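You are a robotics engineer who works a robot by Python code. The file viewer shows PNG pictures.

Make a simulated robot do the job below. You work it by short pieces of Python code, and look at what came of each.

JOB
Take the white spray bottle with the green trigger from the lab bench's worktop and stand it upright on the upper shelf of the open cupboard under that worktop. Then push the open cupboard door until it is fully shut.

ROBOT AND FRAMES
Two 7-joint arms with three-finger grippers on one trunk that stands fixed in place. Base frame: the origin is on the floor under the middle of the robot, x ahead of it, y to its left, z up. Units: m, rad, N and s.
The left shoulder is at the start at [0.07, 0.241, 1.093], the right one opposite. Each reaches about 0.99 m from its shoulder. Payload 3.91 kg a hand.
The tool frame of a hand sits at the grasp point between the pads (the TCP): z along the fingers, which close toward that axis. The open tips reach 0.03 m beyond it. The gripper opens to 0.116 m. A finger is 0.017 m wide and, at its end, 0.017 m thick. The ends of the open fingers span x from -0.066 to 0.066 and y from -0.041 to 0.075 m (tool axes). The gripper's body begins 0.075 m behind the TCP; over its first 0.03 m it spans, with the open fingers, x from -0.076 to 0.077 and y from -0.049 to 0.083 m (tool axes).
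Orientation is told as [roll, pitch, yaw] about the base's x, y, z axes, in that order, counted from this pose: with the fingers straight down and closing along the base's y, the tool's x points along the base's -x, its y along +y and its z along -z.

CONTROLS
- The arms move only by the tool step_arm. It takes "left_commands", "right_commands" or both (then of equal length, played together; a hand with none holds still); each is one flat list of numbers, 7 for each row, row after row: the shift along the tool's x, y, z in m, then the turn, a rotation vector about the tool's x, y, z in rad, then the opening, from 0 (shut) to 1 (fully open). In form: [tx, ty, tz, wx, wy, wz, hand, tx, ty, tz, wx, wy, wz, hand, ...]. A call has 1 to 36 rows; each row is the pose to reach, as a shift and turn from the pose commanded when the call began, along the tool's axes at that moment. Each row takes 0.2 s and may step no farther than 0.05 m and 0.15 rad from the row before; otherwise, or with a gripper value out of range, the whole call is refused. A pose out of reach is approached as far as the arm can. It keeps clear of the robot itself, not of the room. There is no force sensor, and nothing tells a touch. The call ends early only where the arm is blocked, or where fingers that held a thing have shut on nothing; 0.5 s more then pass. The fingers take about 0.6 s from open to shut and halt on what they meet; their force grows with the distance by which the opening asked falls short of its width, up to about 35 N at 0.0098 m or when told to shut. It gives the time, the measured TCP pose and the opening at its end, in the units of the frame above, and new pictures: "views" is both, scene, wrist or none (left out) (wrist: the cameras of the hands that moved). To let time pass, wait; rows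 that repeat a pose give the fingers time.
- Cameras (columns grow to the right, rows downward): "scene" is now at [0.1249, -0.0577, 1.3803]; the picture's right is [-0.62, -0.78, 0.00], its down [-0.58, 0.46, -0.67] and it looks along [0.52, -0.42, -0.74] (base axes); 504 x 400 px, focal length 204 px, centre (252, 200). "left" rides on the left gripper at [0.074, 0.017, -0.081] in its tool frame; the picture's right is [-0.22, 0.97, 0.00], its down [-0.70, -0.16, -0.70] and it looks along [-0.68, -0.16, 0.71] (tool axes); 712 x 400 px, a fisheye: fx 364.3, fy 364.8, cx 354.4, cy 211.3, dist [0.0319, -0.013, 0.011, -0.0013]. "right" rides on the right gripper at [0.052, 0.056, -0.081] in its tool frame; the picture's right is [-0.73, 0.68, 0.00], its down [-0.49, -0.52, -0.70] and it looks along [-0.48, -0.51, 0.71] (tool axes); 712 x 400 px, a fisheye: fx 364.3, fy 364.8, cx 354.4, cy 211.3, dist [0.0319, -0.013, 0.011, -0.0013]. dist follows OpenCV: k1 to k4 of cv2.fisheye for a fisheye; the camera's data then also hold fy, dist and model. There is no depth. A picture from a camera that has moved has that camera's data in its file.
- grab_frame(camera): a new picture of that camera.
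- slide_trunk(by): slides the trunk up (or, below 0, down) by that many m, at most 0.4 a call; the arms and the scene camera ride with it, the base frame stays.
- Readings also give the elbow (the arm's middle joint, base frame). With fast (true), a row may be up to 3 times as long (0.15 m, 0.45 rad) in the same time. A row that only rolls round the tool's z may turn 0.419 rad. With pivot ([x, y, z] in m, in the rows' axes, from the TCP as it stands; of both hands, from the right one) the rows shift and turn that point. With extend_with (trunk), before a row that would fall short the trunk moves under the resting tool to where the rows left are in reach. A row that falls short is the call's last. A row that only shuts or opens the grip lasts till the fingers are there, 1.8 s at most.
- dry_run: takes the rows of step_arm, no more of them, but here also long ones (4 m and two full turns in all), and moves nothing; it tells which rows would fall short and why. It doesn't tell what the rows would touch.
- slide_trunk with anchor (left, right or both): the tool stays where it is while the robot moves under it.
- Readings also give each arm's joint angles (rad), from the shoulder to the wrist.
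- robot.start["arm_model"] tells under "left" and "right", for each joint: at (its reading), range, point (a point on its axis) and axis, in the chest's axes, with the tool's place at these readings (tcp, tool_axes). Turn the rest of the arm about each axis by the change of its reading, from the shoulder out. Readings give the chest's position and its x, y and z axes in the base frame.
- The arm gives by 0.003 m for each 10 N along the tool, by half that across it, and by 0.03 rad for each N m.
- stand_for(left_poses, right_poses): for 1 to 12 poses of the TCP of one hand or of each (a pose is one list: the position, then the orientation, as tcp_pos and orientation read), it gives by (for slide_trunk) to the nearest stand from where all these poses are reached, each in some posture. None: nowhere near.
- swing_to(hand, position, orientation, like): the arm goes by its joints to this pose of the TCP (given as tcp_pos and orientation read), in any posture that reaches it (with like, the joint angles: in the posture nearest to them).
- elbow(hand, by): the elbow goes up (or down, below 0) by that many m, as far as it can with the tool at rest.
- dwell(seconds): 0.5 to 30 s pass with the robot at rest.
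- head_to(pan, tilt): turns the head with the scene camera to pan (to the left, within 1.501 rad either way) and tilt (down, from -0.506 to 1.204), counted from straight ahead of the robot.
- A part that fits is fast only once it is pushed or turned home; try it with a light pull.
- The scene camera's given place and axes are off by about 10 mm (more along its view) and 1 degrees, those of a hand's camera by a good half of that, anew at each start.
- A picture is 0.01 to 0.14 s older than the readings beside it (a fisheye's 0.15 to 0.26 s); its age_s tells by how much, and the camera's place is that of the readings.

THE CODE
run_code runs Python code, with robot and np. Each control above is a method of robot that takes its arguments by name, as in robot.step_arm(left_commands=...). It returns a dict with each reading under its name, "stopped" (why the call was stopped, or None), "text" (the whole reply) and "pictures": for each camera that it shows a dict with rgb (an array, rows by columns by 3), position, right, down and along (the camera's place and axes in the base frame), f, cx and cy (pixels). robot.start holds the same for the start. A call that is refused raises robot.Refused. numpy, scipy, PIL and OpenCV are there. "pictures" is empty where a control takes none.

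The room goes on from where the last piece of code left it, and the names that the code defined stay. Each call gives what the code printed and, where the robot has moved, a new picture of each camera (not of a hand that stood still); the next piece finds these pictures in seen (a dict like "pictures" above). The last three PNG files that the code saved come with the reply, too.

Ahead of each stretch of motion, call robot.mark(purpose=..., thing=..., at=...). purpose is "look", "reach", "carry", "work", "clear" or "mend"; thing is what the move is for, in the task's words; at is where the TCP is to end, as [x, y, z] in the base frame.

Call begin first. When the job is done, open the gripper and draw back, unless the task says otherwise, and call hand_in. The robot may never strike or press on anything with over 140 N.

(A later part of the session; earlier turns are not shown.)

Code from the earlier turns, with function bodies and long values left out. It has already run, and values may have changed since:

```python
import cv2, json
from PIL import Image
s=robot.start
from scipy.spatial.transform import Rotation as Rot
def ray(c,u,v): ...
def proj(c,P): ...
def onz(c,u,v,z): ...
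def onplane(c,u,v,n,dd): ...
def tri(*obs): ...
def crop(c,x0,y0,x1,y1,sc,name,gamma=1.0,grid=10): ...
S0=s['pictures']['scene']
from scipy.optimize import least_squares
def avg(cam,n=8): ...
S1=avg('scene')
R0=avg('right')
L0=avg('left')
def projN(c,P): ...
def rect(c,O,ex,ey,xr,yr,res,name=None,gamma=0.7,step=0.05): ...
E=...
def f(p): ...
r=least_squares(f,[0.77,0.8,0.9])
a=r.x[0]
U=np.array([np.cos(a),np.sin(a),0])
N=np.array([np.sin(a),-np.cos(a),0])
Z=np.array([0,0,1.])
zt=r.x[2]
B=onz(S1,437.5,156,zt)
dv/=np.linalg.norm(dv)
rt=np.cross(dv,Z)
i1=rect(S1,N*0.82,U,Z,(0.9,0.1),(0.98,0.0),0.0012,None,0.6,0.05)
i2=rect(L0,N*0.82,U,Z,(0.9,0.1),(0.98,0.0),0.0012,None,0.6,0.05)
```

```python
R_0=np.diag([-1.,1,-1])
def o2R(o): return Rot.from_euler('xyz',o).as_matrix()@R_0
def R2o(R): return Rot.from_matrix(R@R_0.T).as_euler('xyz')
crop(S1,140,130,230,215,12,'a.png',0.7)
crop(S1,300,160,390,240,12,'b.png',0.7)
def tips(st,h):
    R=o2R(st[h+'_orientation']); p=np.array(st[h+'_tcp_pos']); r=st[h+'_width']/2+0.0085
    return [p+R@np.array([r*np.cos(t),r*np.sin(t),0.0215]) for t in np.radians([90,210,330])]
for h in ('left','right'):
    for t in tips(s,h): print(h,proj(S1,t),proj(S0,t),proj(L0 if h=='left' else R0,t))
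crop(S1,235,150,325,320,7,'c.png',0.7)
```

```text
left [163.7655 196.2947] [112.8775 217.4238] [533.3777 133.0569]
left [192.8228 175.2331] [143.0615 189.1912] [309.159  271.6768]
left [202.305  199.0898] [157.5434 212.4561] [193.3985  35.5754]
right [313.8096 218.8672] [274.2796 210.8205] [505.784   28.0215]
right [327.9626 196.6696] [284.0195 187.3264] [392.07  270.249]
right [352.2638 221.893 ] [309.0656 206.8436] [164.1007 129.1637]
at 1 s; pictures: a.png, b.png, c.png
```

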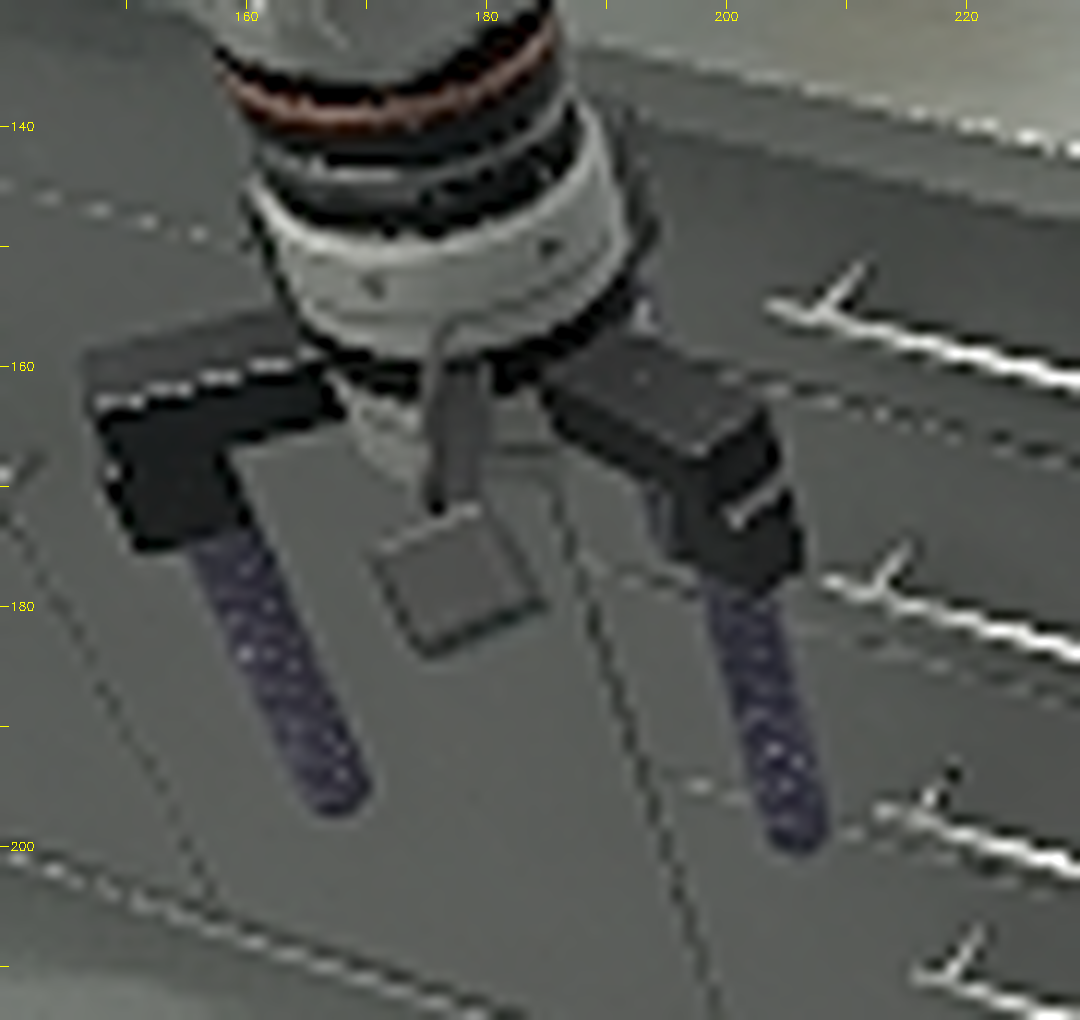

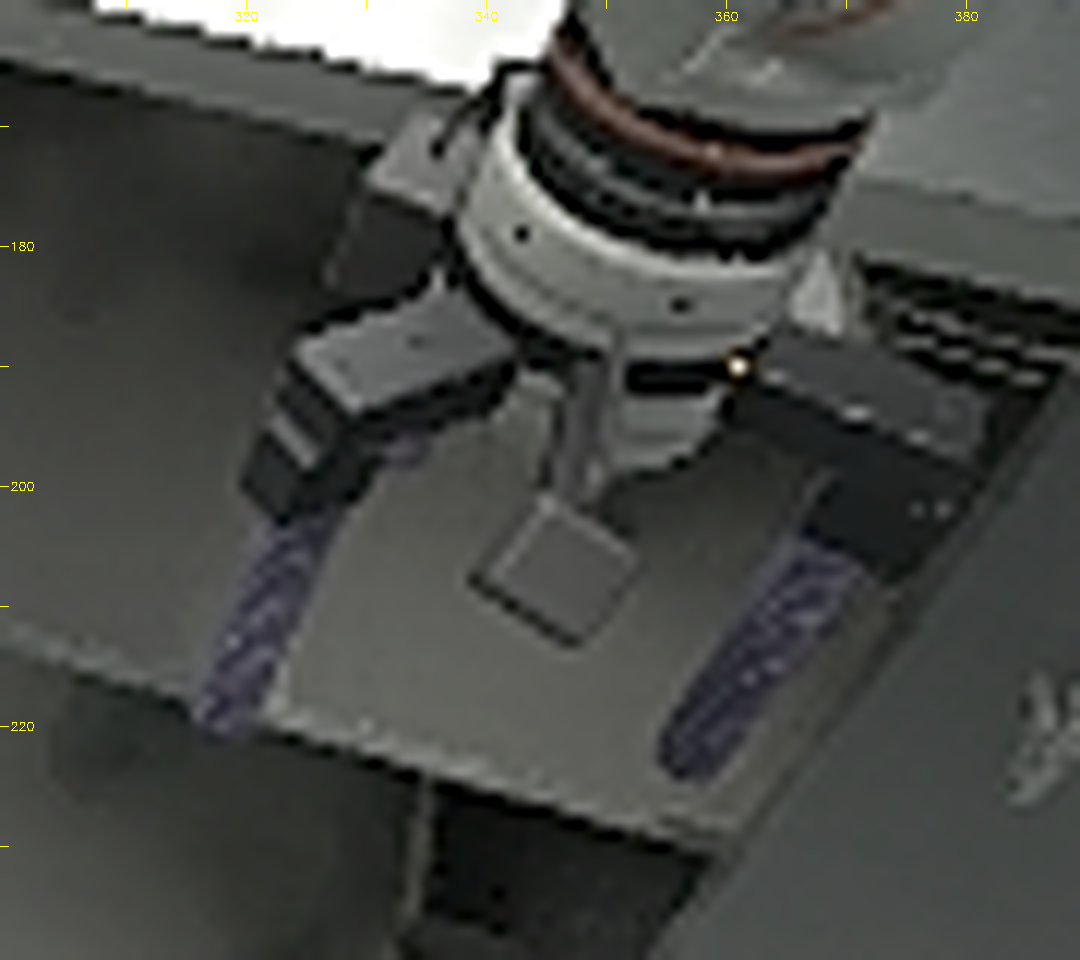

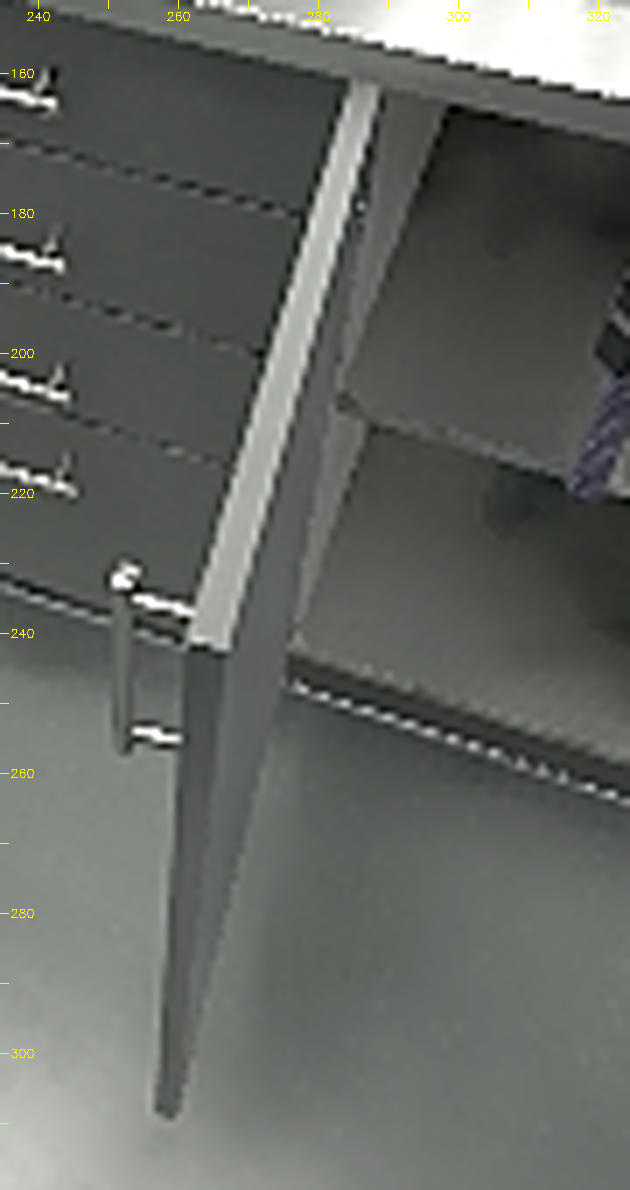

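```python
S0['id']=S1['id']='s'; R0['id']='r'; L0['id']='l'
def corr(c,e):
    Rm=np.stack([c['right'],c['down'],c['along']],1)
    R2=Rm@Rot.from_rotvec(e[3:]).as_matrix()
    d=dict(c); d['position']=np.array(c['position'])+Rm@e[:3]; d['right'],d['down'],d['along']=R2.T; return d
PAR=dict(a=0.78,ne=0.8,zt=0.9,zu=0.87,nd=0.83,ue=-0.22,zb=0.1,g1=0.72,g2=0.57,g3=0.42,ud=0.75,nh=0.79,hl=0.58,hr=0.37,h1=0.8,h2=0.65,h3=0.5,h4=0.36,
 us=0.17,ns=0.86,zs=0.53,zs2=0.51,up=-0.28,p1=0.81,p2=0.68,uwall=0.17)
OBS=[]  # (cam,u,v,spec,sigma) spec=(u,n,z) names or None for the free axis; or a fixed point
def add(c,uvs,spec,sg=None):
    for u,v in uvs: OBS.append((c,u,v,spec,sg or (0.6 if c['id']=='s' else 1.0)))
for t,uv in zip(tips(s,'left')+tips(s,'right'),[(167.3,194.6),None,(205.6,197.8),(318.2,218.3),(332.5,195.8),(357.3,221.6)]):
    if uv: add(S1,[uv],t)
for t,uv in zip(tips(s,'right'),[(514,33),(399,274),(174.5,131)]): add(R0,[uv],t,3)
for t,uv in zip(tips(s,'left'),[(541.5,138),(313.5,277),(194,40)]): add(L0,[uv],t,3)
for c,u,v in E: add(c,[(u,v)],(None,'ne','zt'))
add(R0,[(160,361.5),(260,372),(360,375),(460,369.5),(560,355.5),(660,337)],(None,'ne','zu'))
add(S0,[(135,151.5),(180,155.5),(230,159.2),(260,161.5),(340,168),(370,170)],(None,'ne','zu'))
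add(L0,[(75,283),(200,332),(280,354),(420,384)],(None,'ne','zu'))
add(R0,[(160.5,360)],('ue','nd',None)); add(S0,[(338,168)],('ue','nd',None))
add(R0,[(276,61.5)],('ue','nd','zb')); add(S0,[(305,250.5)],('ue','nd','zb'),1)
add(R0,[(140,77)],(None,'nd','zb')); add(S0,[(350,257),(204,240.5),(120,231)],(None,'nd','zb'),1); add(L0,[(225,41),(393,128),(500,193)],(None,'nd','zb'),1.5)
add(S0,[(150,172.3),(190,176),(228,179)],(None,'nd','g1')); add(L0,[(115,201),(290,271),(415,312.5)],(None,'nd','g1'))
add(S0,[(174,193.8),(226,199)],(None,'nd','g2')); add(L0,[(160,142),(406,246.5)],(None,'nd','g2'))
add(S0,[(152,208),(223.5,215.6)],(None,'nd','g3')); add(L0,[(200,104.5),(400,196)],(None,'nd','g3'))
add(L0,[(393,131),(415,312.5),(421.5,382)],('ud','nd',None)); add(S0,[(138,185),(150,206.5),(160,224)],('ud','nd',None))
for h,(sl,sr,ll,lr) in zip(['h1','h2','h3','h4'],[((153,166),(197.5,170),(337,317),(190,269)),((163.5,189),(203.5,193),(340,235),(220,186)),((172.5,207.7),(208.3,211),(342.5,176),(243,131.5)),((179,221),(211.7,225),(344,139),(257.5,98))]):
    add(S0,[sl],('hl','nh',h)); add(S0,[sr],('hr','nh',h)); add(L0,[ll],('hl','nh',h)); add(L0,[lr],('hr','nh',h))
add(S0,[(247,204.5)],('us','ns','zs')); add(R0,[(487,161)],('us','ns','zs')); add(R0,[(240,166),(360,161.5)],(None,'ns','zs'))
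add(S1,[(300,211),(340,222.5),(358,227.7)],(None,'ns','zs'))
add(R0,[(466,245),(441,324)],('us',None,'zs')); add(S0,[(254,162)],('us',None,'zs')); add(S1,[(298,165)],('us',None,'zs'))
add(R0,[(242,159),(360,155),(440,154.5),(483,155)],(None,'ns','zs2')); add(S1,[(290,210.5),(340,225.3),(358,230.6)],(None,'ns','zs2'))
add(S0,[(348.7,173.7)],('up','nd','p1')); add(R0,[(137,319)],('up','nd','p1'),1.5);add(S0,[(339,195.7)],('up','nd','p2')); add(R0,[(172.5,229)],('up','nd','p2'),1.5)
PRI=[(lambda P:(P['ns']-P['nd']-0.035)/0.015)]
def BA(verbose=True):
    global U,N,CE,PAR
    keys=list(PAR); ids='srl'
    sg=np.r_[[.008,.008,.012,.012,.012,.012],[.005,.005,.007,.007,.007,.007]*2]
    def f(x):
        P=dict(zip(keys,x[18:])); a=P['a']; ax=[np.array([np.cos(a),np.sin(a),0]),np.array([np.sin(a),-np.cos(a),0]),Z]
        out=list(x[:18]/sg)+[g(P) for g in PRI]; cache={}
        for c,u,v,spec,sig in OBS:
            if id(c) not in cache: i=ids.index(c['id']); cache[id(c)]=corr(c,x[6*i:6*i+6])
            cc=cache[id(c)]
            if isinstance(spec,np.ndarray): out+=list((proj(cc,spec)-[u,v])/sig); continue
            X=sum(P[k]*e for k,e in zip(spec,ax) if k)
            if None in spec:
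                o,d=ray(cc,u,v); n=np.cross(X-o,ax[spec.index(None)]); n/=np.linalg.norm(n); out.append(n@d*c['f']/sig)
            else: out+=list((proj(cc,X)-[u,v])/sig)
        return np.array(out)
    r=least_squares(f,np.r_[np.zeros(18),[PAR[k] for k in keys]],loss='soft_l1',f_scale=2)
    sd=np.sqrt(np.diag(np.linalg.pinv(r.jac.T@r.jac)))
    PAR=dict(zip(keys,r.x[18:])); CE={k:r.x[6*i:6*i+6] for i,k in enumerate(ids)}
    a=PAR['a']; U=np.array([np.cos(a),np.sin(a),0]); N=np.array([np.sin(a),-np.cos(a),0])
    if verbose:
        print(CE); print({k:'%.4f±%.4f'%(PAR[k],e) for k,e in zip(keys,sd[18:])}); print('rms',np.sqrt(np.mean(r.fun**2)),np.abs(r.fun).max())
    return r
r=BA()
def C(c): return corr(c,CE[c['id']])
def bn(P): return np.array([P@U,P@N,P[2]])
def nb(u,n,z): return u*U+n*N+z*Z
B=onz(C(S1),437.5,156.5,PAR['zt']); print('bottle front',B,bn(B))
for uv in [(261,241.5),(267,242.5),(284,161),(288.5,162)]: print('door top',bn(onz(C(S1),*uv,PAR['zu']-0.003)))
for uv in [(601,347),(611,346),(655,279)]: print('door topR',bn(onz(C(R0),*uv,PAR['zu']-0.003)))
print('strainer',bn(onz(C(R0),297,254,PAR['zs']+0.01)),'back',bn(onz(C(R0),441,324,PAR['zs'])))
```

```text
{'s': array([-0.0041, -0.003 ,  0.0046, -0.0108, -0.0117, -0.0068]), 'r': array([-0.0038, -0.0002, -0.0014,  0.004 ,  0.0054, -0.004 ]), 'l': array([-0.0007, -0.0041,  0.0024, -0.0141, -0.0105,  0.0041])}
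{'a': '0.7818±0.0038', 'ne': '0.7754±0.0036', 'zt': '0.9116±0.0017', 'zu': '0.8825±0.0020', 'nd': '0.8197±0.0055', 'ue': '-0.2157±0.0043', 'zb': '0.1350±0.0140', 'g1': '0.7309±0.0047', 'g2': '0.5849±0.0067', 'g3': '0.4390±0.0087', 'ud': '0.7529±0.0073', 'nh': '0.7779±0.0049', 'hl': '0.5754±0.0046', 'hr': '0.3754±0.0032', 'h1': '0.8100±0.0034', 'h2': '0.6644±0.0050', 'h3': '0.5204±0.0066', 'h4': '0.3956±0.0081', 'us': '0.1799±0.0052', 'ns': '0.8452±0.0076', 'zs': '0.5301±0.0096', 'zs2': '0.5120±0.0100', 'up': '-0.2605±0.0047', 'p1': '0.8203±0.0038', 'p2': '0.6890±0.0057', 'uwall': '0.2297±0.0000'}
rms 0.5859582882522636 2.016052545677813
bottle front [ 0.4382 -0.9294  0.9116] [-0.3438  0.9683  0.9116]
door top [0.1586 0.4044 0.8795]
door top [0.1421 0.4075 0.8795]
door top [0.1952 0.7761 0.8795]
door top [0.1771 0.7763 0.8795]
door topR [0.1798 0.7786 0.8795]
door topR [0.1927 0.7811 0.8795]
door topR [0.1678 0.6792 0.8795]
strainer [-0.1466  1.05    0.5401] back [0.1816 1.3656 0.5301]
at 1 s; pictures: none, as the robot has not moved
```

```python
AM=s['arm_model']
def fk(h,q,st):
    m=AM[h]; Rm=np.eye(3); t=np.zeros(3); pts=[]; axs=[]
    for i in range(7):
        p=np.array(m['point'][i]); ax=np.array(m['axis'][i]); ax=ax/np.linalg.norm(ax)
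        pts.append(Rm@p+t); axs.append(Rm@ax)
        Ri=Rot.from_rotvec(ax*(q[i]-m['at'][i])).as_matrix()
        t=t+Rm@(p-Ri@p); Rm=Rm@Ri
    Cx=np.array(st['chest axes']).T; cp=np.array(st['chest position'])
    return cp+Cx@(Rm@np.array(m['tcp'])+t), Cx@Rm@np.array(m['tool_axes']).T, np.array(pts)@Cx.T+cp, np.array(axs)@Cx.T
def ik(h,q,p,R,st,it=40):
    q=np.array(q,float); rg=np.array(AM[h]['range'])
    for _ in range(it):
        pp,RR,pts,axs=fk(h,q,st)
        e=np.r_[p-pp,Rot.from_matrix(R@RR.T).as_rotvec()]
        if np.linalg.norm(e)<1e-4: break
        J=np.vstack([np.cross(axs,pp-pts).T,axs.T])
        q=np.clip(q+J.T@np.linalg.solve(J@J.T+1e-4*np.eye(6),e*min(1,0.2/np.linalg.norm(e))),rg[:,0],rg[:,1])
    return q,np.linalg.norm(e)
def hand(az,pitch,up):
    az,pitch,up=np.radians([az,pitch,up])
    z=np.array([np.cos(az)*np.cos(pitch),np.sin(az)*np.cos(pitch),-np.sin(pitch)])
    rt=np.array([np.sin(az),-np.cos(az),0]); upv=np.cross(rt,z)
    return np.stack([upv,rt,z],1)@Rot.from_rotvec([0,0,-up]).as_matrix()
from scipy.interpolate import PchipInterpolator, CubicSpline
from scipy.spatial.transform import RotationSpline, Slerp
def path(wps,dp=0.035,dr=0.12,ease=True):
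    # wps: list of (p,R,open); smooth curve through them
    P=np.array([w[0] for w in wps]); Rs=Rot.from_matrix([w[1] for w in wps]); G=[w[2] for w in wps]
    L=[max(np.linalg.norm(P[i+1]-P[i])/dp,(Rs[i].inv()*Rs[i+1]).magnitude()/dr,0.3) for i in range(len(P)-1)]
    t=np.r_[0,np.cumsum(L)]; Q=Rs.as_quat()
    for i in range(1,len(Q)):
        if Q[i]@Q[i-1]<0: Q[i]*=-1
    fp=PchipInterpolator(t,P); fq=PchipInterpolator(t,Q); fg=PchipInterpolator(t,G)
    tt=np.linspace(0,t[-1],600); pp=fp(tt); rr=Rot.from_quat(fq(tt))
    c=np.r_[0,np.cumsum(np.maximum(np.linalg.norm(np.diff(pp,axis=0),axis=1)/dp,(rr[:-1].inv()*rr[1:]).magnitude()/dr)+1e-9)]
    n=int(np.ceil(c[-1]+(1.2 if ease else 0))); w=np.ones(n)
    if ease and n>=3: w[0]=0.45; w[-1]=0.35
    ts=np.interp(np.cumsum(w)/w.sum()*c[-1],c,tt)
    return [(fp(x),Rot.from_quat(fq(x)).as_matrix(),float(np.clip(fg(x),0,1))) for x in ts]
def rows(p0,R0_,ps):
    out=[]
    for p,R,g in ps: out+=list(R0_.T@(p-p0))+list(Rot.from_matrix(R0_.T@R).as_rotvec())+[g]
    return [float(x) for x in out]
def pose(st,h): return np.array(st[h+'_tcp_pos']),o2R(st[h+'_orientation'])
def sim(h,ps,st,q=None,every=3):
    q=st[h+'_joint angles'] if q is None else q
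    for i,(p,R,g) in enumerate(ps):
        q,e=ik(h,q,p,R,st)
        if i%every==0 or i==len(ps)-1:
            pts=fk(h,q,st)[2]; print(i,np.round(q,2),'e%.3f'%e,'elb',np.round(bn(pts[3]),2),'wr',np.round(bn(pts[5]),2),'tcp',np.round(bn(p),3))
    return q
ST=s
az=-70; d=np.array([np.cos(np.radians(az)),np.sin(np.radians(az)),0])
Bc=B+0.045*d
p0,Rr0=pose(ST,'right')
for up in (300,0,60):
    pre=Bc-0.19*d+Z*0.13
    ps=path([(p0,Rr0,1),(pre,hand(az,22,up),1),(Bc+Z*0.066,hand(az,15,up),1)])
    print('up',up,len(ps)); q=sim('right',ps,ST,every=8)
    r=robot.dry_run(right_commands=rows(p0,Rr0,ps[-36:])); print(r['text'])
print(r.keys())
```

```text
up 300 21
0 [ 2.84  0.07 -0.55  2.26  0.28 -0.67 -0.48] e0.000 elb [-0.06  0.35  1.44] wr [-0.02  0.59  1.13] tcp [-0.03   0.597  0.907]
8 [ 2.69 -0.26 -0.86  2.31 -0.29 -0.08 -0.86] e0.000 elb [0.06 0.29 1.41] wr [-0.07  0.58  1.17] tcp [-0.157  0.711  1.013]
16 [ 2.13  0.17 -1.23  1.85 -0.4   0.66 -1.19] e0.000 elb [0.04 0.51 1.27] wr [-0.24  0.72  1.09] tcp [-0.328  0.911  1.025]
20 [ 1.92  0.39 -1.18  1.45 -0.23  0.53 -1.16] e0.000 elb [-0.02  0.56  1.19] wr [-0.27  0.81  1.04] tcp [-0.363  1.009  0.978]
every row is in reach
up 0 27
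0 [ 2.84  0.08 -0.54  2.25  0.28 -0.69 -0.48] e0.000 elb [-0.06  0.35  1.43] wr [-0.02  0.59  1.13] tcp [-0.026  0.593  0.905]
8 [ 2.84 -0.19 -0.56  2.24 -0.21 -0.7  -0.83] e0.000 elb [0.01 0.28 1.43] wr [0.01 0.58 1.18] tcp [-0.085  0.643  0.99 ]
16 [ 2.23 -0.4  -1.22  2.3  -0.94  0.4  -1.34] e0.003 elb [0.17 0.34 1.3 ] wr [-0.1   0.59  1.15] tcp [-0.199  0.752  1.037]
24 [ 1.7   0.22 -1.4   1.63 -0.51  0.69 -1.7 ] e0.000 elb [0.05 0.55 1.13] wr [-0.26  0.77  1.06] tcp [-0.347  0.969  0.996]
26 [ 1.64  0.31 -1.38  1.45 -0.42  0.59 -1.67] e0.000 elb [0.02 0.56 1.11] wr [-0.27  0.81  1.04] tcp [-0.363  1.009  0.978]
every row is in reach
up 60 35
0 [ 2.84  0.09 -0.53  2.25  0.28 -0.7  -0.48] e0.000 elb [-0.06  0.35  1.43] wr [-0.02  0.59  1.13] tcp [-0.024  0.591  0.905]
8 [ 2.84 -0.06 -0.43  2.14 -0.05 -1.06 -0.79] e0.000 elb [-0.02  0.31  1.44] wr [0.05 0.6  1.18] tcp [-0.046  0.605  0.973]
16 [ 2.89 -0.12 -0.39  2.26 -0.66 -0.95 -1.21] e0.000 elb [-0.01  0.28  1.44] wr [0.05 0.55 1.17] tcp [-0.087  0.642  1.013]
24 [ 2.95  0.11 -0.74  2.32 -2.05 -0.7  -1.29] e0.000 elb [-0.1   0.33  1.45] wr [-0.1   0.58  1.14] tcp [-0.199  0.752  1.04 ]
32 [ 2.77  0.73 -0.83  1.62 -2.58 -0.71 -1.27] e0.000 elb [-0.23  0.49  1.33] wr [-0.26  0.77  1.06] tcp [-0.346  0.969  0.995]
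34 [ 2.67  0.83 -0.76  1.45 -2.6  -0.68 -1.3 ] e0.000 elb [-0.23  0.52  1.29] wr [-0.27  0.81  1.04] tcp [-0.363  1.009  0.978]
every row is in reach
dict_keys(['stopped', 'text', 'every row is in reach', 'pictures'])
at 1 s; pictures: scene
```

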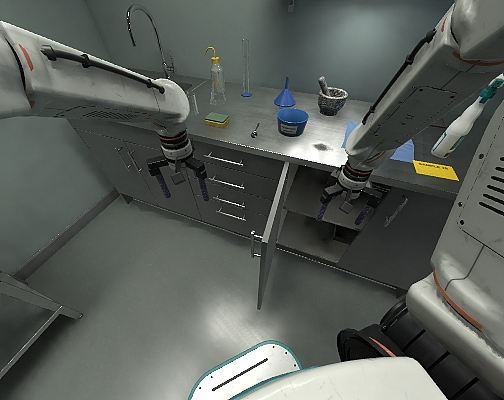

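```python
def hand_pts(h,p,R,g):
    r=g*0.116/2+0.0085; L=[]
    for t in np.radians([90,210,330]):
        e=np.array([np.cos(t),np.sin(t),0])
        L+=[(e*r+Z*0.0215,0.0085),(e*r-Z*0.03,0.009),(e*r-Z*0.09,0.018),(e*0.07-Z*0.117,0.02)]
    L+=[(-Z*0.1,0.028),(-Z*0.14,0.048),(-Z*0.225,0.06),(np.array([0.052,0.056,-0.081])*1.1 if h=='right' else np.array([0.074,0.017,-0.081])*1.1,0.022)]
    return [(p+R@x,rr) for x,rr in L]
def dbox(x,lo,hi):
    d=np.maximum(np.array(lo)-x,x-np.array(hi)); return np.linalg.norm(np.maximum(d,0))+min(d.max(),0)
def boxes():
    P=PAR
    return dict(top=([-0.7,P['ne'],P['zu']],[2,1.5,P['zt']]),door2=([-0.7,P['nd'],0.1],[P['ue'],P['nd']+0.02,P['zu']]),
      h2=([P['up']-0.008,P['nh']-0.008,P['p2']-0.03],[P['up']+0.008,P['nd'],P['p1']+0.03]),
      shelf=([-0.6,P['ns'],P['zs2']],[P['us'],1.4,P['zs']]),odoor=([0.14,0.4,0.1],[0.2,0.84,P['zu']]),drawers=([P['us'],P['nd'],0.1],[1.5,1.4,P['zu']]))
def clear(h,ps,extra=None):
    out={}
    for i,(p,R,g) in enumerate(ps):
        L=hand_pts(h,p,R,g)+([(p+R@x,rr) for x,rr in extra] if extra else [])
        for k,(lo,hi) in boxes().items():
            m=min(dbox(bn(x),lo,hi)-rr for x,rr in L)
            if k not in out or m<out[k][0]: out[k]=(round(float(m),3),i)
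    return out
q0=np.array(ST['right_joint angles'])
pre=Bc-0.15*d+Z*0.115; Rpre=hand(az,15,0)
for seed in ([2.5,0.5,-0.8,1.9,-0.2,0.7,-2.4],[2.3,0.4,-1.0,1.9,-0.3,0.7,-2.2],[2.7,0.5,-0.9,1.9,0.1,0.7,-2.6]):
    q1,e=ik('right',seed,pre,Rpre,ST); print(q1,e,bn(fk('right',q1,ST)[2][3]))
q1,e=ik('right',[2.3,0.4,-1.0,1.9,-0.3,0.7,-2.2],pre,Rpre,ST)
w=[(p0,Rr0,1)]
for t in (0.2,0.4,0.6,0.8):
    p,R,_,_=fk('right',q0+(q1-q0)*t,ST); w.append((p+Z*0.045*np.sin(np.pi*t),R,1))
w.append((pre,Rpre,1))
ps=path(w,0.035,0.135); print(len(ps),clear('right',ps)); sim('right',ps,ST)
print(robot.dry_run(right_commands=rows(p0,Rr0,ps))['text'])
```

```text
[ 2.3136  0.135  -1.1052  2.0064 -0.1379  0.7287 -2.667 ] 7.102161877354976e-06 [0.0215 0.4716 1.3266]
[ 2.1647  0.0678 -1.186   2.0064 -0.2457  0.7293 -2.4021] 7.770099576415205e-06 [0.0622 0.4789 1.2874]
[ 2.4437  0.2048 -1.0412  2.0063 -0.0493  0.7445 -2.9059] 6.364520565192254e-05 [-0.0205  0.4638  1.3547]
19 {'top': (-0.004, 5), 'door2': (0.052, 10), 'h2': (0.055, 9), 'shelf': (0.376, 3), 'odoor': (0.12, 0), 'drawers': (0.238, 0)}
0 [ 2.83  0.1  -0.55  2.25  0.26 -0.64 -0.51] e0.000 elb [-0.06  0.36  1.43] wr [-0.03  0.6   1.12] tcp [-0.033  0.603  0.899]
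3 [ 2.78  0.1  -0.68  2.2   0.02 -0.43 -0.76] e0.000 elb [-0.05  0.37  1.43] wr [-0.07  0.62  1.13] tcp [-0.103  0.675  0.911]
6 [ 2.69  0.07 -0.81  2.15 -0.23 -0.2  -0.98] e0.000 elb [-0.03  0.38  1.41] wr [-0.11  0.64  1.12] tcp [-0.172  0.735  0.933]
9 [ 2.52  0.03 -0.96  2.11 -0.45  0.05 -1.17] e0.000 elb [0.02 0.41 1.38] wr [-0.14  0.65  1.12] tcp [-0.228  0.782  0.958]
12 [ 2.27 -0.03 -1.13  2.07 -0.57  0.34 -1.36] e0.000 elb [0.07 0.44 1.32] wr [-0.17  0.66  1.11] tcp [-0.268  0.821  0.984]
15 [ 1.99 -0.05 -1.3   2.04 -0.56  0.63 -1.6 ] e0.000 elb [0.11 0.47 1.23] wr [-0.19  0.67  1.09] tcp [-0.293  0.851  1.008]
18 [ 1.77 -0.04 -1.42  2.01 -0.5   0.81 -1.8 ] e0.000 elb [0.13 0.49 1.16] wr [-0.21  0.68  1.08] tcp [-0.3    0.873  1.027]
every row is in reach
at 1 s; pictures: scene
```

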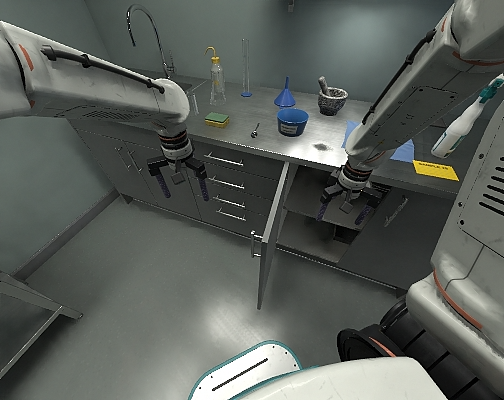

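```python
w=[(p0,Rr0,1)]
for t,z in zip((0.2,0.4,0.6,0.8),(0.98,1.02,1.035,1.035)):
    p,R,_,_=fk('right',q0+(q1-q0)*t,ST); p[2]=z; w.append((p,R,1))
w.append((pre,Rpre,1))
ps=path(w,0.035,0.135); cl=clear('right',ps); print(len(ps),cl)
dr=robot.dry_run(right_commands=rows(p0,Rr0,ps))['text']; print(dr)
CMD={'right':(p0,Rr0,1.0),'left':pose(s,'left')+(1.0,)}
def go(right=None,left=None,views='both',**kw):
    global ST
    a={}
    if right: a['right_commands']=rows(*CMD['right'][:2],right)
    if left: a['left_commands']=rows(*CMD['left'][:2],left)
    ST=robot.step_arm(views=views,**a,**kw)
    if right: CMD['right']=right[-1]
    if left: CMD['left']=left[-1]
    print(ST['stopped']); print(ST['text'])
    for h in ('right','left'):
        p,R=pose(ST,h); print(h,'err',p-CMD[h][0],Rot.from_matrix(R@CMD[h][1].T).as_rotvec())
    return ST
if cl['top'][0]>0.04 and 'every row' in dr:
    robot.mark(purpose="reach",thing="white spray bottle",at=[float(x) for x in pre])
    go(right=ps)
```

```text
20 {'top': (0.045, 19), 'door2': (0.088, 19), 'h2': (0.122, 19), 'shelf': (0.394, 0), 'odoor': (0.116, 0), 'drawers': (0.238, 0)}
every row is in reach
None
clock: 6.3
left_tcp_pos: [0.6152, -0.0404, 0.9668]
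left_orientation: [0.002, 0.002, 0.0]
left_width: 0.1161
left_joint angles: [2.47, -0.169, 0.517, 1.433, 0.115, -1.236, 0.963]
left_elbow: [0.3169, 0.1639, 1.3604]
right_tcp_pos: [0.4026, -0.8296, 1.0278]
right_orientation: [0.004, 1.307, 1.922]
right_width: 0.1161
right_joint angles: [1.777, -0.045, -1.429, 2.019, -0.508, 0.822, -1.796]
right_elbow: [0.4338, -0.2568, 1.1672]
right joints allow a turn about the tool's z of: [6.283, -3.84]
trunk travel left (down, up): [-0.63, 0.21]
chest position: [0.0041, -0.0015, 1.0935]
chest axes: [[1.0, 0.0, -0.0041], [0.0, 1.0, 0.0017], [0.0041, -0.0017, 1.0]]
head pan, tilt: [-0.429, 0.831]
right err [0.0003 0.0011 0.0012] [ 0.0015  0.0017 -0.0017]
left err [-0.0003  0.0001  0.0001] [-0.     0.002 -0.   ]
at 6 s; pictures: scene, right
```

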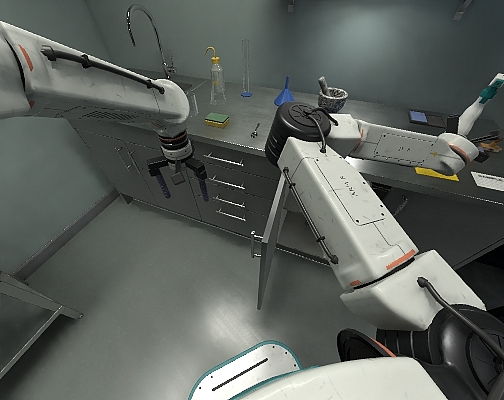

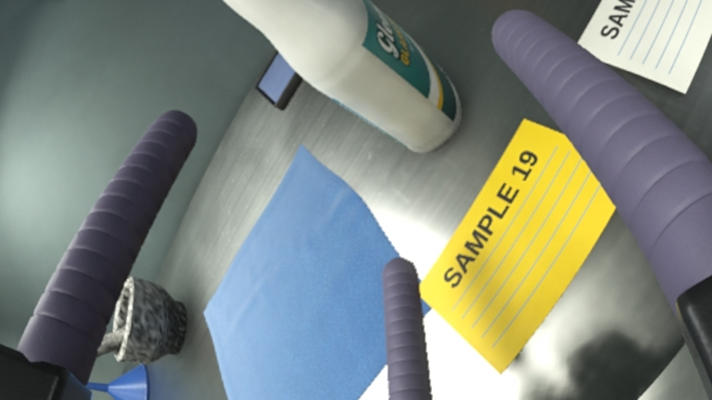

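```python
R1=avg('right'); R1['id']='r'; S2=avg('scene'); S2['id']='s'; ST1=ST
crop(R1,200,0,712,400,3,'a.png',0.8,20)
crop(S1,380,120,470,190,12,'b.png',0.8)
crop(S2,400,60,504,200,8,'c.png',0.8)
```

```text
at 6 s; pictures: a.png, b.png, c.png
```

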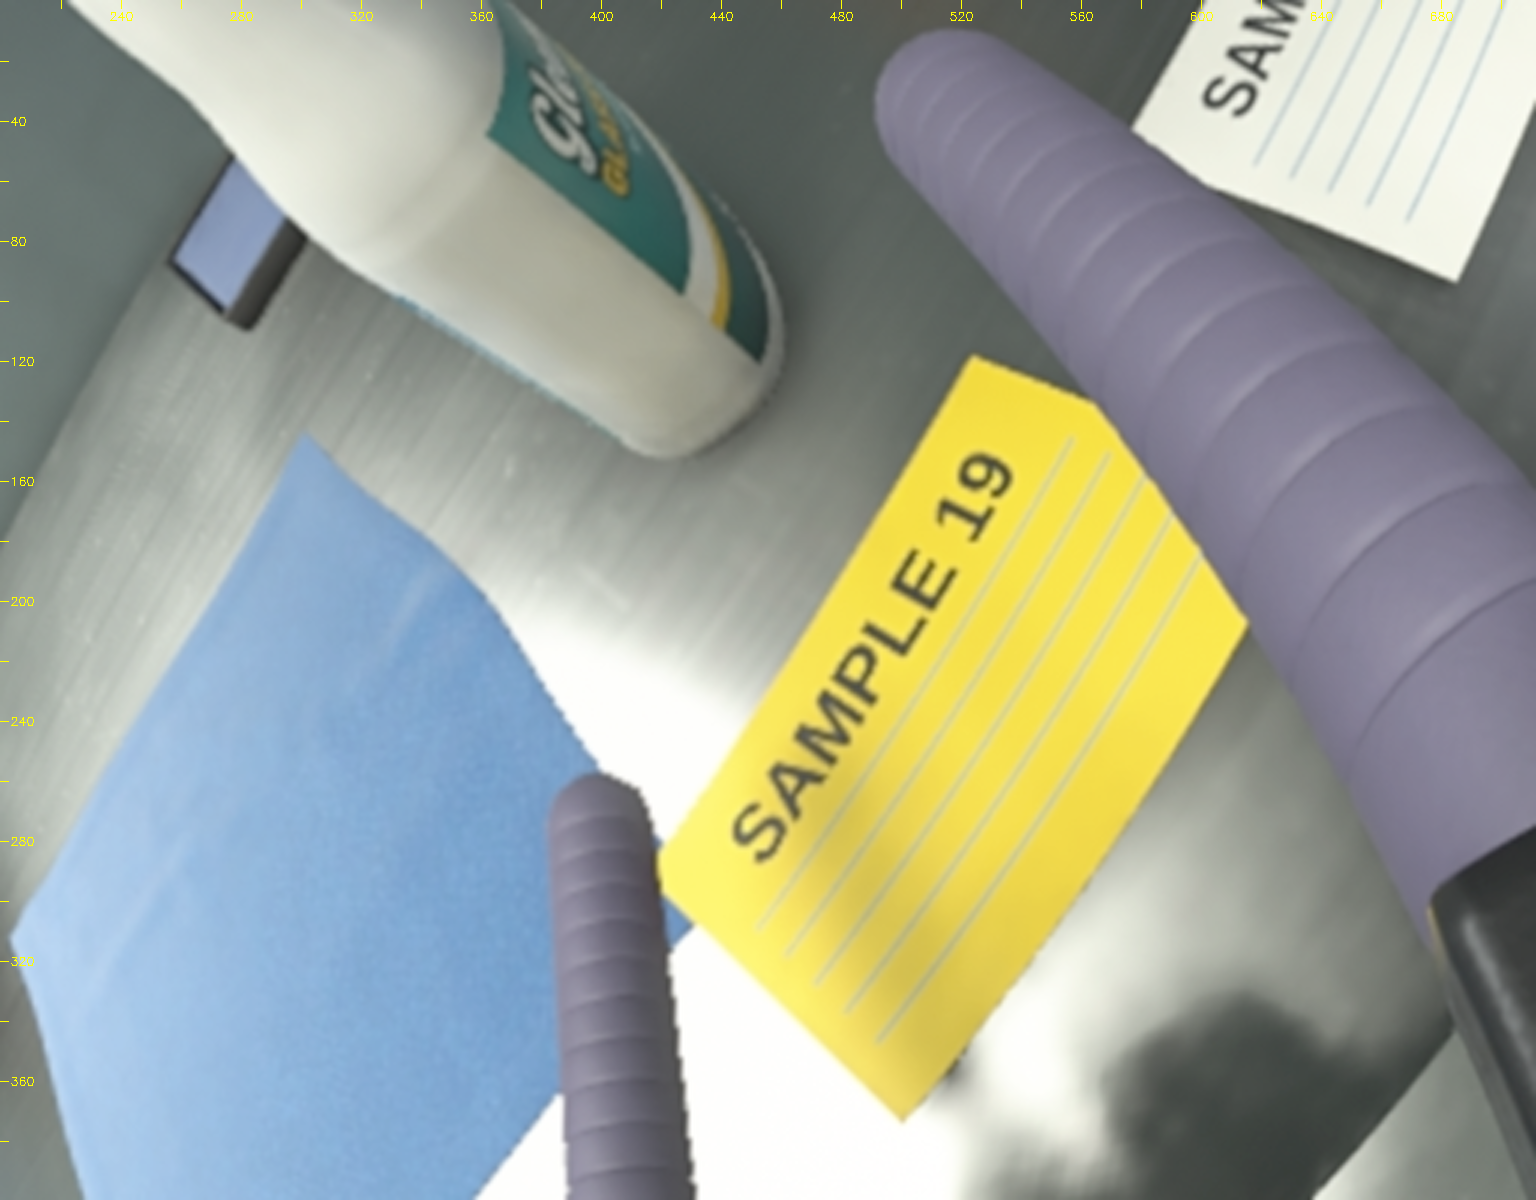

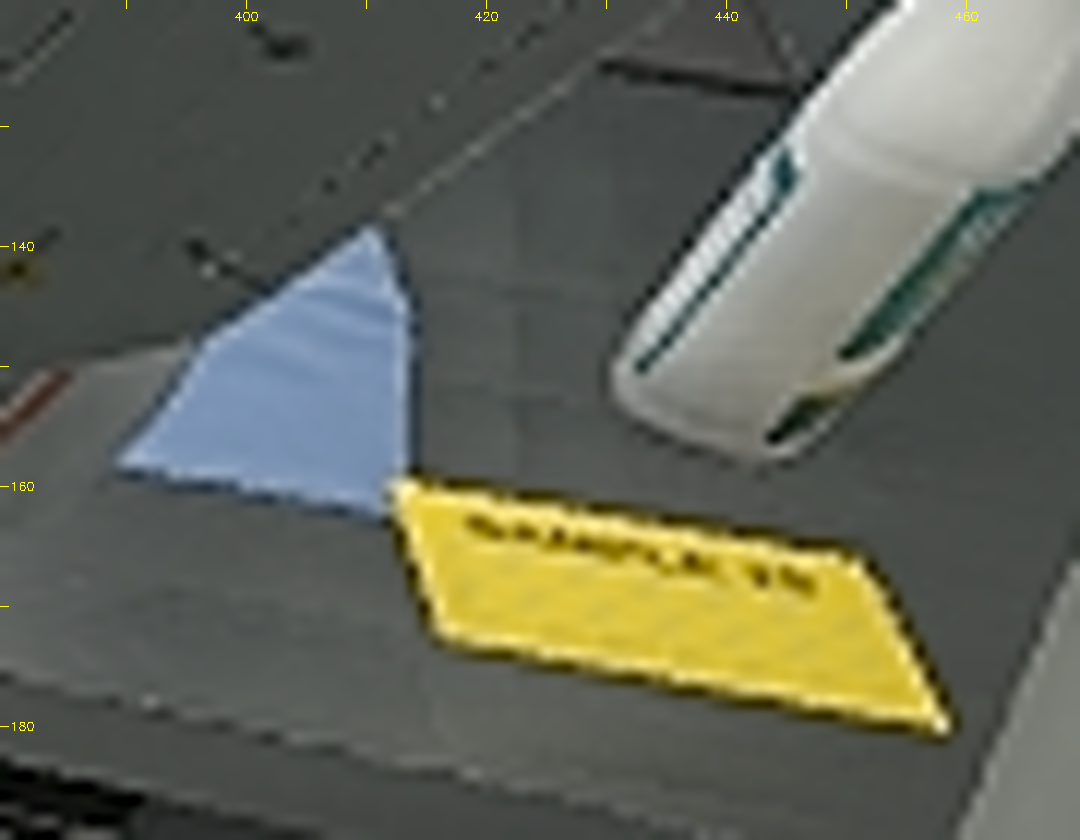

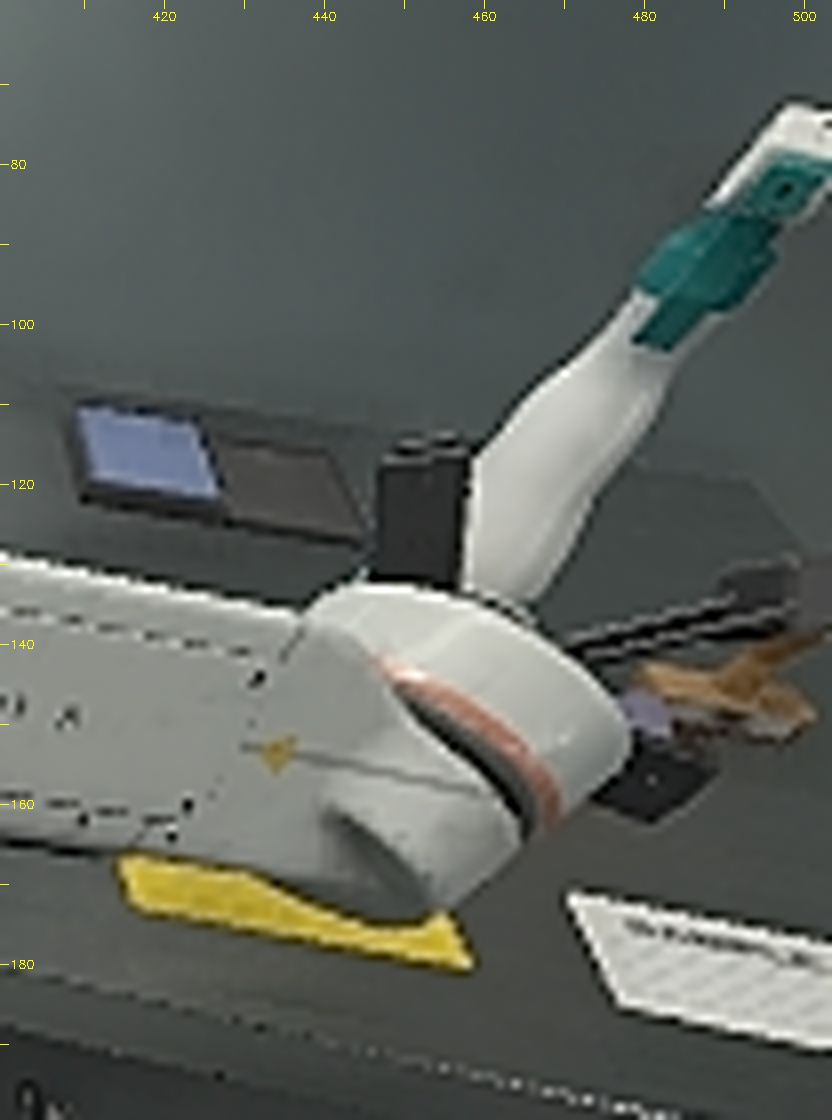

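```python
def addpt(name,obs,z=None):
    P=bn(tri(*[(C(c),u,v) for c,u,v in obs])[0]); PAR[name+'u']=P[0]; PAR[name+'n']=P[1]
    if z is None: PAR[name+'z']=P[2]; z=name+'z'
    for c,u,v in obs: add(c,[(u,v)],(name+'u',name+'n',z))
addpt('c1',[(S1,411.3,159),(R1,414.5,291),(S0,350.3,141.3)],'zt')
addpt('c2',[(S1,451.3,165.7),(R1,524,117.5)],'zt')
addpt('c3',[(S1,415.8,172.8),(R1,500.5,373.5),(S0,355,153)],'zt')
addpt('c4',[(S2,476.8,185.2),(R1,685.5,93.5)],'zt')
addpt('c5',[(S2,410.6,119),(R1,275,103.5)])
addpt('l1',[(S1,443.2,156.5),(R1,453,121)])
addpt('l2',[(S1,460.6,135.2),(R1,361.5,44)])
addpt('l3',[(S1,432.6,150.6),(R1,407,145)])
addpt('l4',[(S1,445.5,131.8),(R1,329,96.5)])
add(R1,[(682,345),(638,398)],(None,'ne','zt')); add(S2,[(430,188),(470,196.5)],(None,'ne','zt'))
r=BA()
g=lambda k:nb(PAR[k+'u'],PAR[k+'n'],PAR[k+'z'])
for k in ('l1','l2','l3','l4'): print(k,g(k))
for a_,b_ in (('l1','l3'),('l2','l4')):
    v=g(a_)-g(b_); print((g(a_)+g(b_))/2,np.linalg.norm(v),np.degrees(np.arctan2(v[1],v[0]))+90)
zt=PAR['zt']; rt=np.cross(d,Z)
O=(g('l1')+g('l3'))/2; O[2]=zt
i1=rect(C(R1),O+Z*0.005,rt,d,(-0.1,0.1),(0.14,-0.08),0.0003,None,0.8,0.02)
i2=rect(C(S1),O+Z*0.005,rt,d,(-0.1,0.1),(0.14,-0.08),0.0003,None,0.8,0.02)
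Image.fromarray(np.hstack([i1,i2])).save('a.png')
for uv in [(453,121),(455.5,108),(454,95),(448,80),(440,68)]:
    P=onz(C(R1),*uv,PAR['l1z'])-O; print('label bottom edge',P@rt,P@d)
for uv in [(361.5,44),(365,35),(367,22),(367,10),(364.5,0)]:
    P=onz(C(R1),*uv,PAR['l2z'])-O; print('label top edge',P@rt,P@d)
rect(C(S1),O+0.033*d,rt,Z,(-0.08,0.08),(0.3,-0.04),0.0004,'b.png',1.0,0.02)
```

```text
{'s': array([-0.0041, -0.0038,  0.0043, -0.0118, -0.0122, -0.0094]), 'r': array([-0.0036, -0.0003, -0.0014,  0.0033,  0.0068, -0.0059]), 'l': array([-0.0008, -0.0038,  0.0022, -0.0124, -0.0088,  0.0026])}
{'a': '0.7854±0.0028', 'ne': '0.7762±0.0012', 'zt': '0.9116±0.0012', 'zu': '0.8824±0.0013', 'nd': '0.8202±0.0051', 'ue': '-0.2182±0.0038', 'zb': '0.1340±0.0134', 'g1': '0.7308±0.0045', 'g2': '0.5847±0.0064', 'g3': '0.4387±0.0084', 'ud': '0.7497±0.0068', 'nh': '0.7786±0.0048', 'hl': '0.5728±0.0043', 'hr': '0.3731±0.0028', 'h1': '0.8099±0.0033', 'h2': '0.6643±0.0049', 'h3': '0.5200±0.0065', 'h4': '0.3949±0.0079', 'us': '0.1766±0.0046', 'ns': '0.8440±0.0075', 'zs': '0.5321±0.0093', 'zs2': '0.5142±0.0097', 'up': '-0.2632±0.0041', 'p1': '0.8202±0.0036', 'p2': '0.6887±0.0054', 'uwall': '0.2491±0.0000', 'c1u': '-0.2525±0.0027', 'c1n': '0.9140±0.0016', 'c2u': '-0.3820±0.0028', 'c2n': '0.9226±0.0018', 'c3u': '-0.2581±0.0025', 'c3n': '0.8367±0.0013', 'c4u': '-0.4379±0.0027', 'c4n': '0.8403±0.0015', 'c5u': '-0.2802±0.0035', 'c5n': '1.2404±0.0080', 'c5z': '0.9204±0.0035', 'l1u': '-0.3563±0.0030', 'l1n': '0.9606±0.0038', 'l1z': '0.9229±0.0037', 'l2u': '-0.3569±0.0030', 'l2n': '0.9654±0.0059', 'l2z': '1.0086±0.0031', 'l3u': '-0.3254±0.0029', 'l3n': '0.9831±0.0038', 'l3z': '0.9246±0.0032', 'l4u': '-0.3237±0.0028', 'l4n': '0.9851±0.0046', 'l4z': '0.9972±0.0025'}
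rms 0.5813400153145722 1.9390632687405667
l1 [ 0.4273 -0.9312  0.9229]
l2 [ 0.4303 -0.935   1.0086]
l3 [ 0.465  -0.9253  0.9246]
l4 [ 0.4677 -0.9255  0.9972]
[ 0.4462 -0.9282  0.9238] 0.038224592321509765 -81.09577059330022
[ 0.449  -0.9302  1.0029] 0.040213380756248425 -75.68992025645076
label bottom edge 0.018597486270641925 -0.0035557191314520378
label bottom edge 0.024599146166464685 0.004543610772454108
label bottom edge 0.028444883031740247 0.015350664580780963
label bottom edge 0.03058699823539487 0.03141835167822975
label bottom edge 0.030471766986862908 0.04768188576957526
label top edge 0.01709571315703429 0.0012377467018789981
label top edge 0.021133888130719338 0.00585069119262152
label top edge 0.025591484046970973 0.015409303004387092
label top edge 0.029028231322242616 0.026603695792823137
label top edge 0.03078667110775098 0.03926775297549201
at 6 s; pictures: a.png, b.png
```

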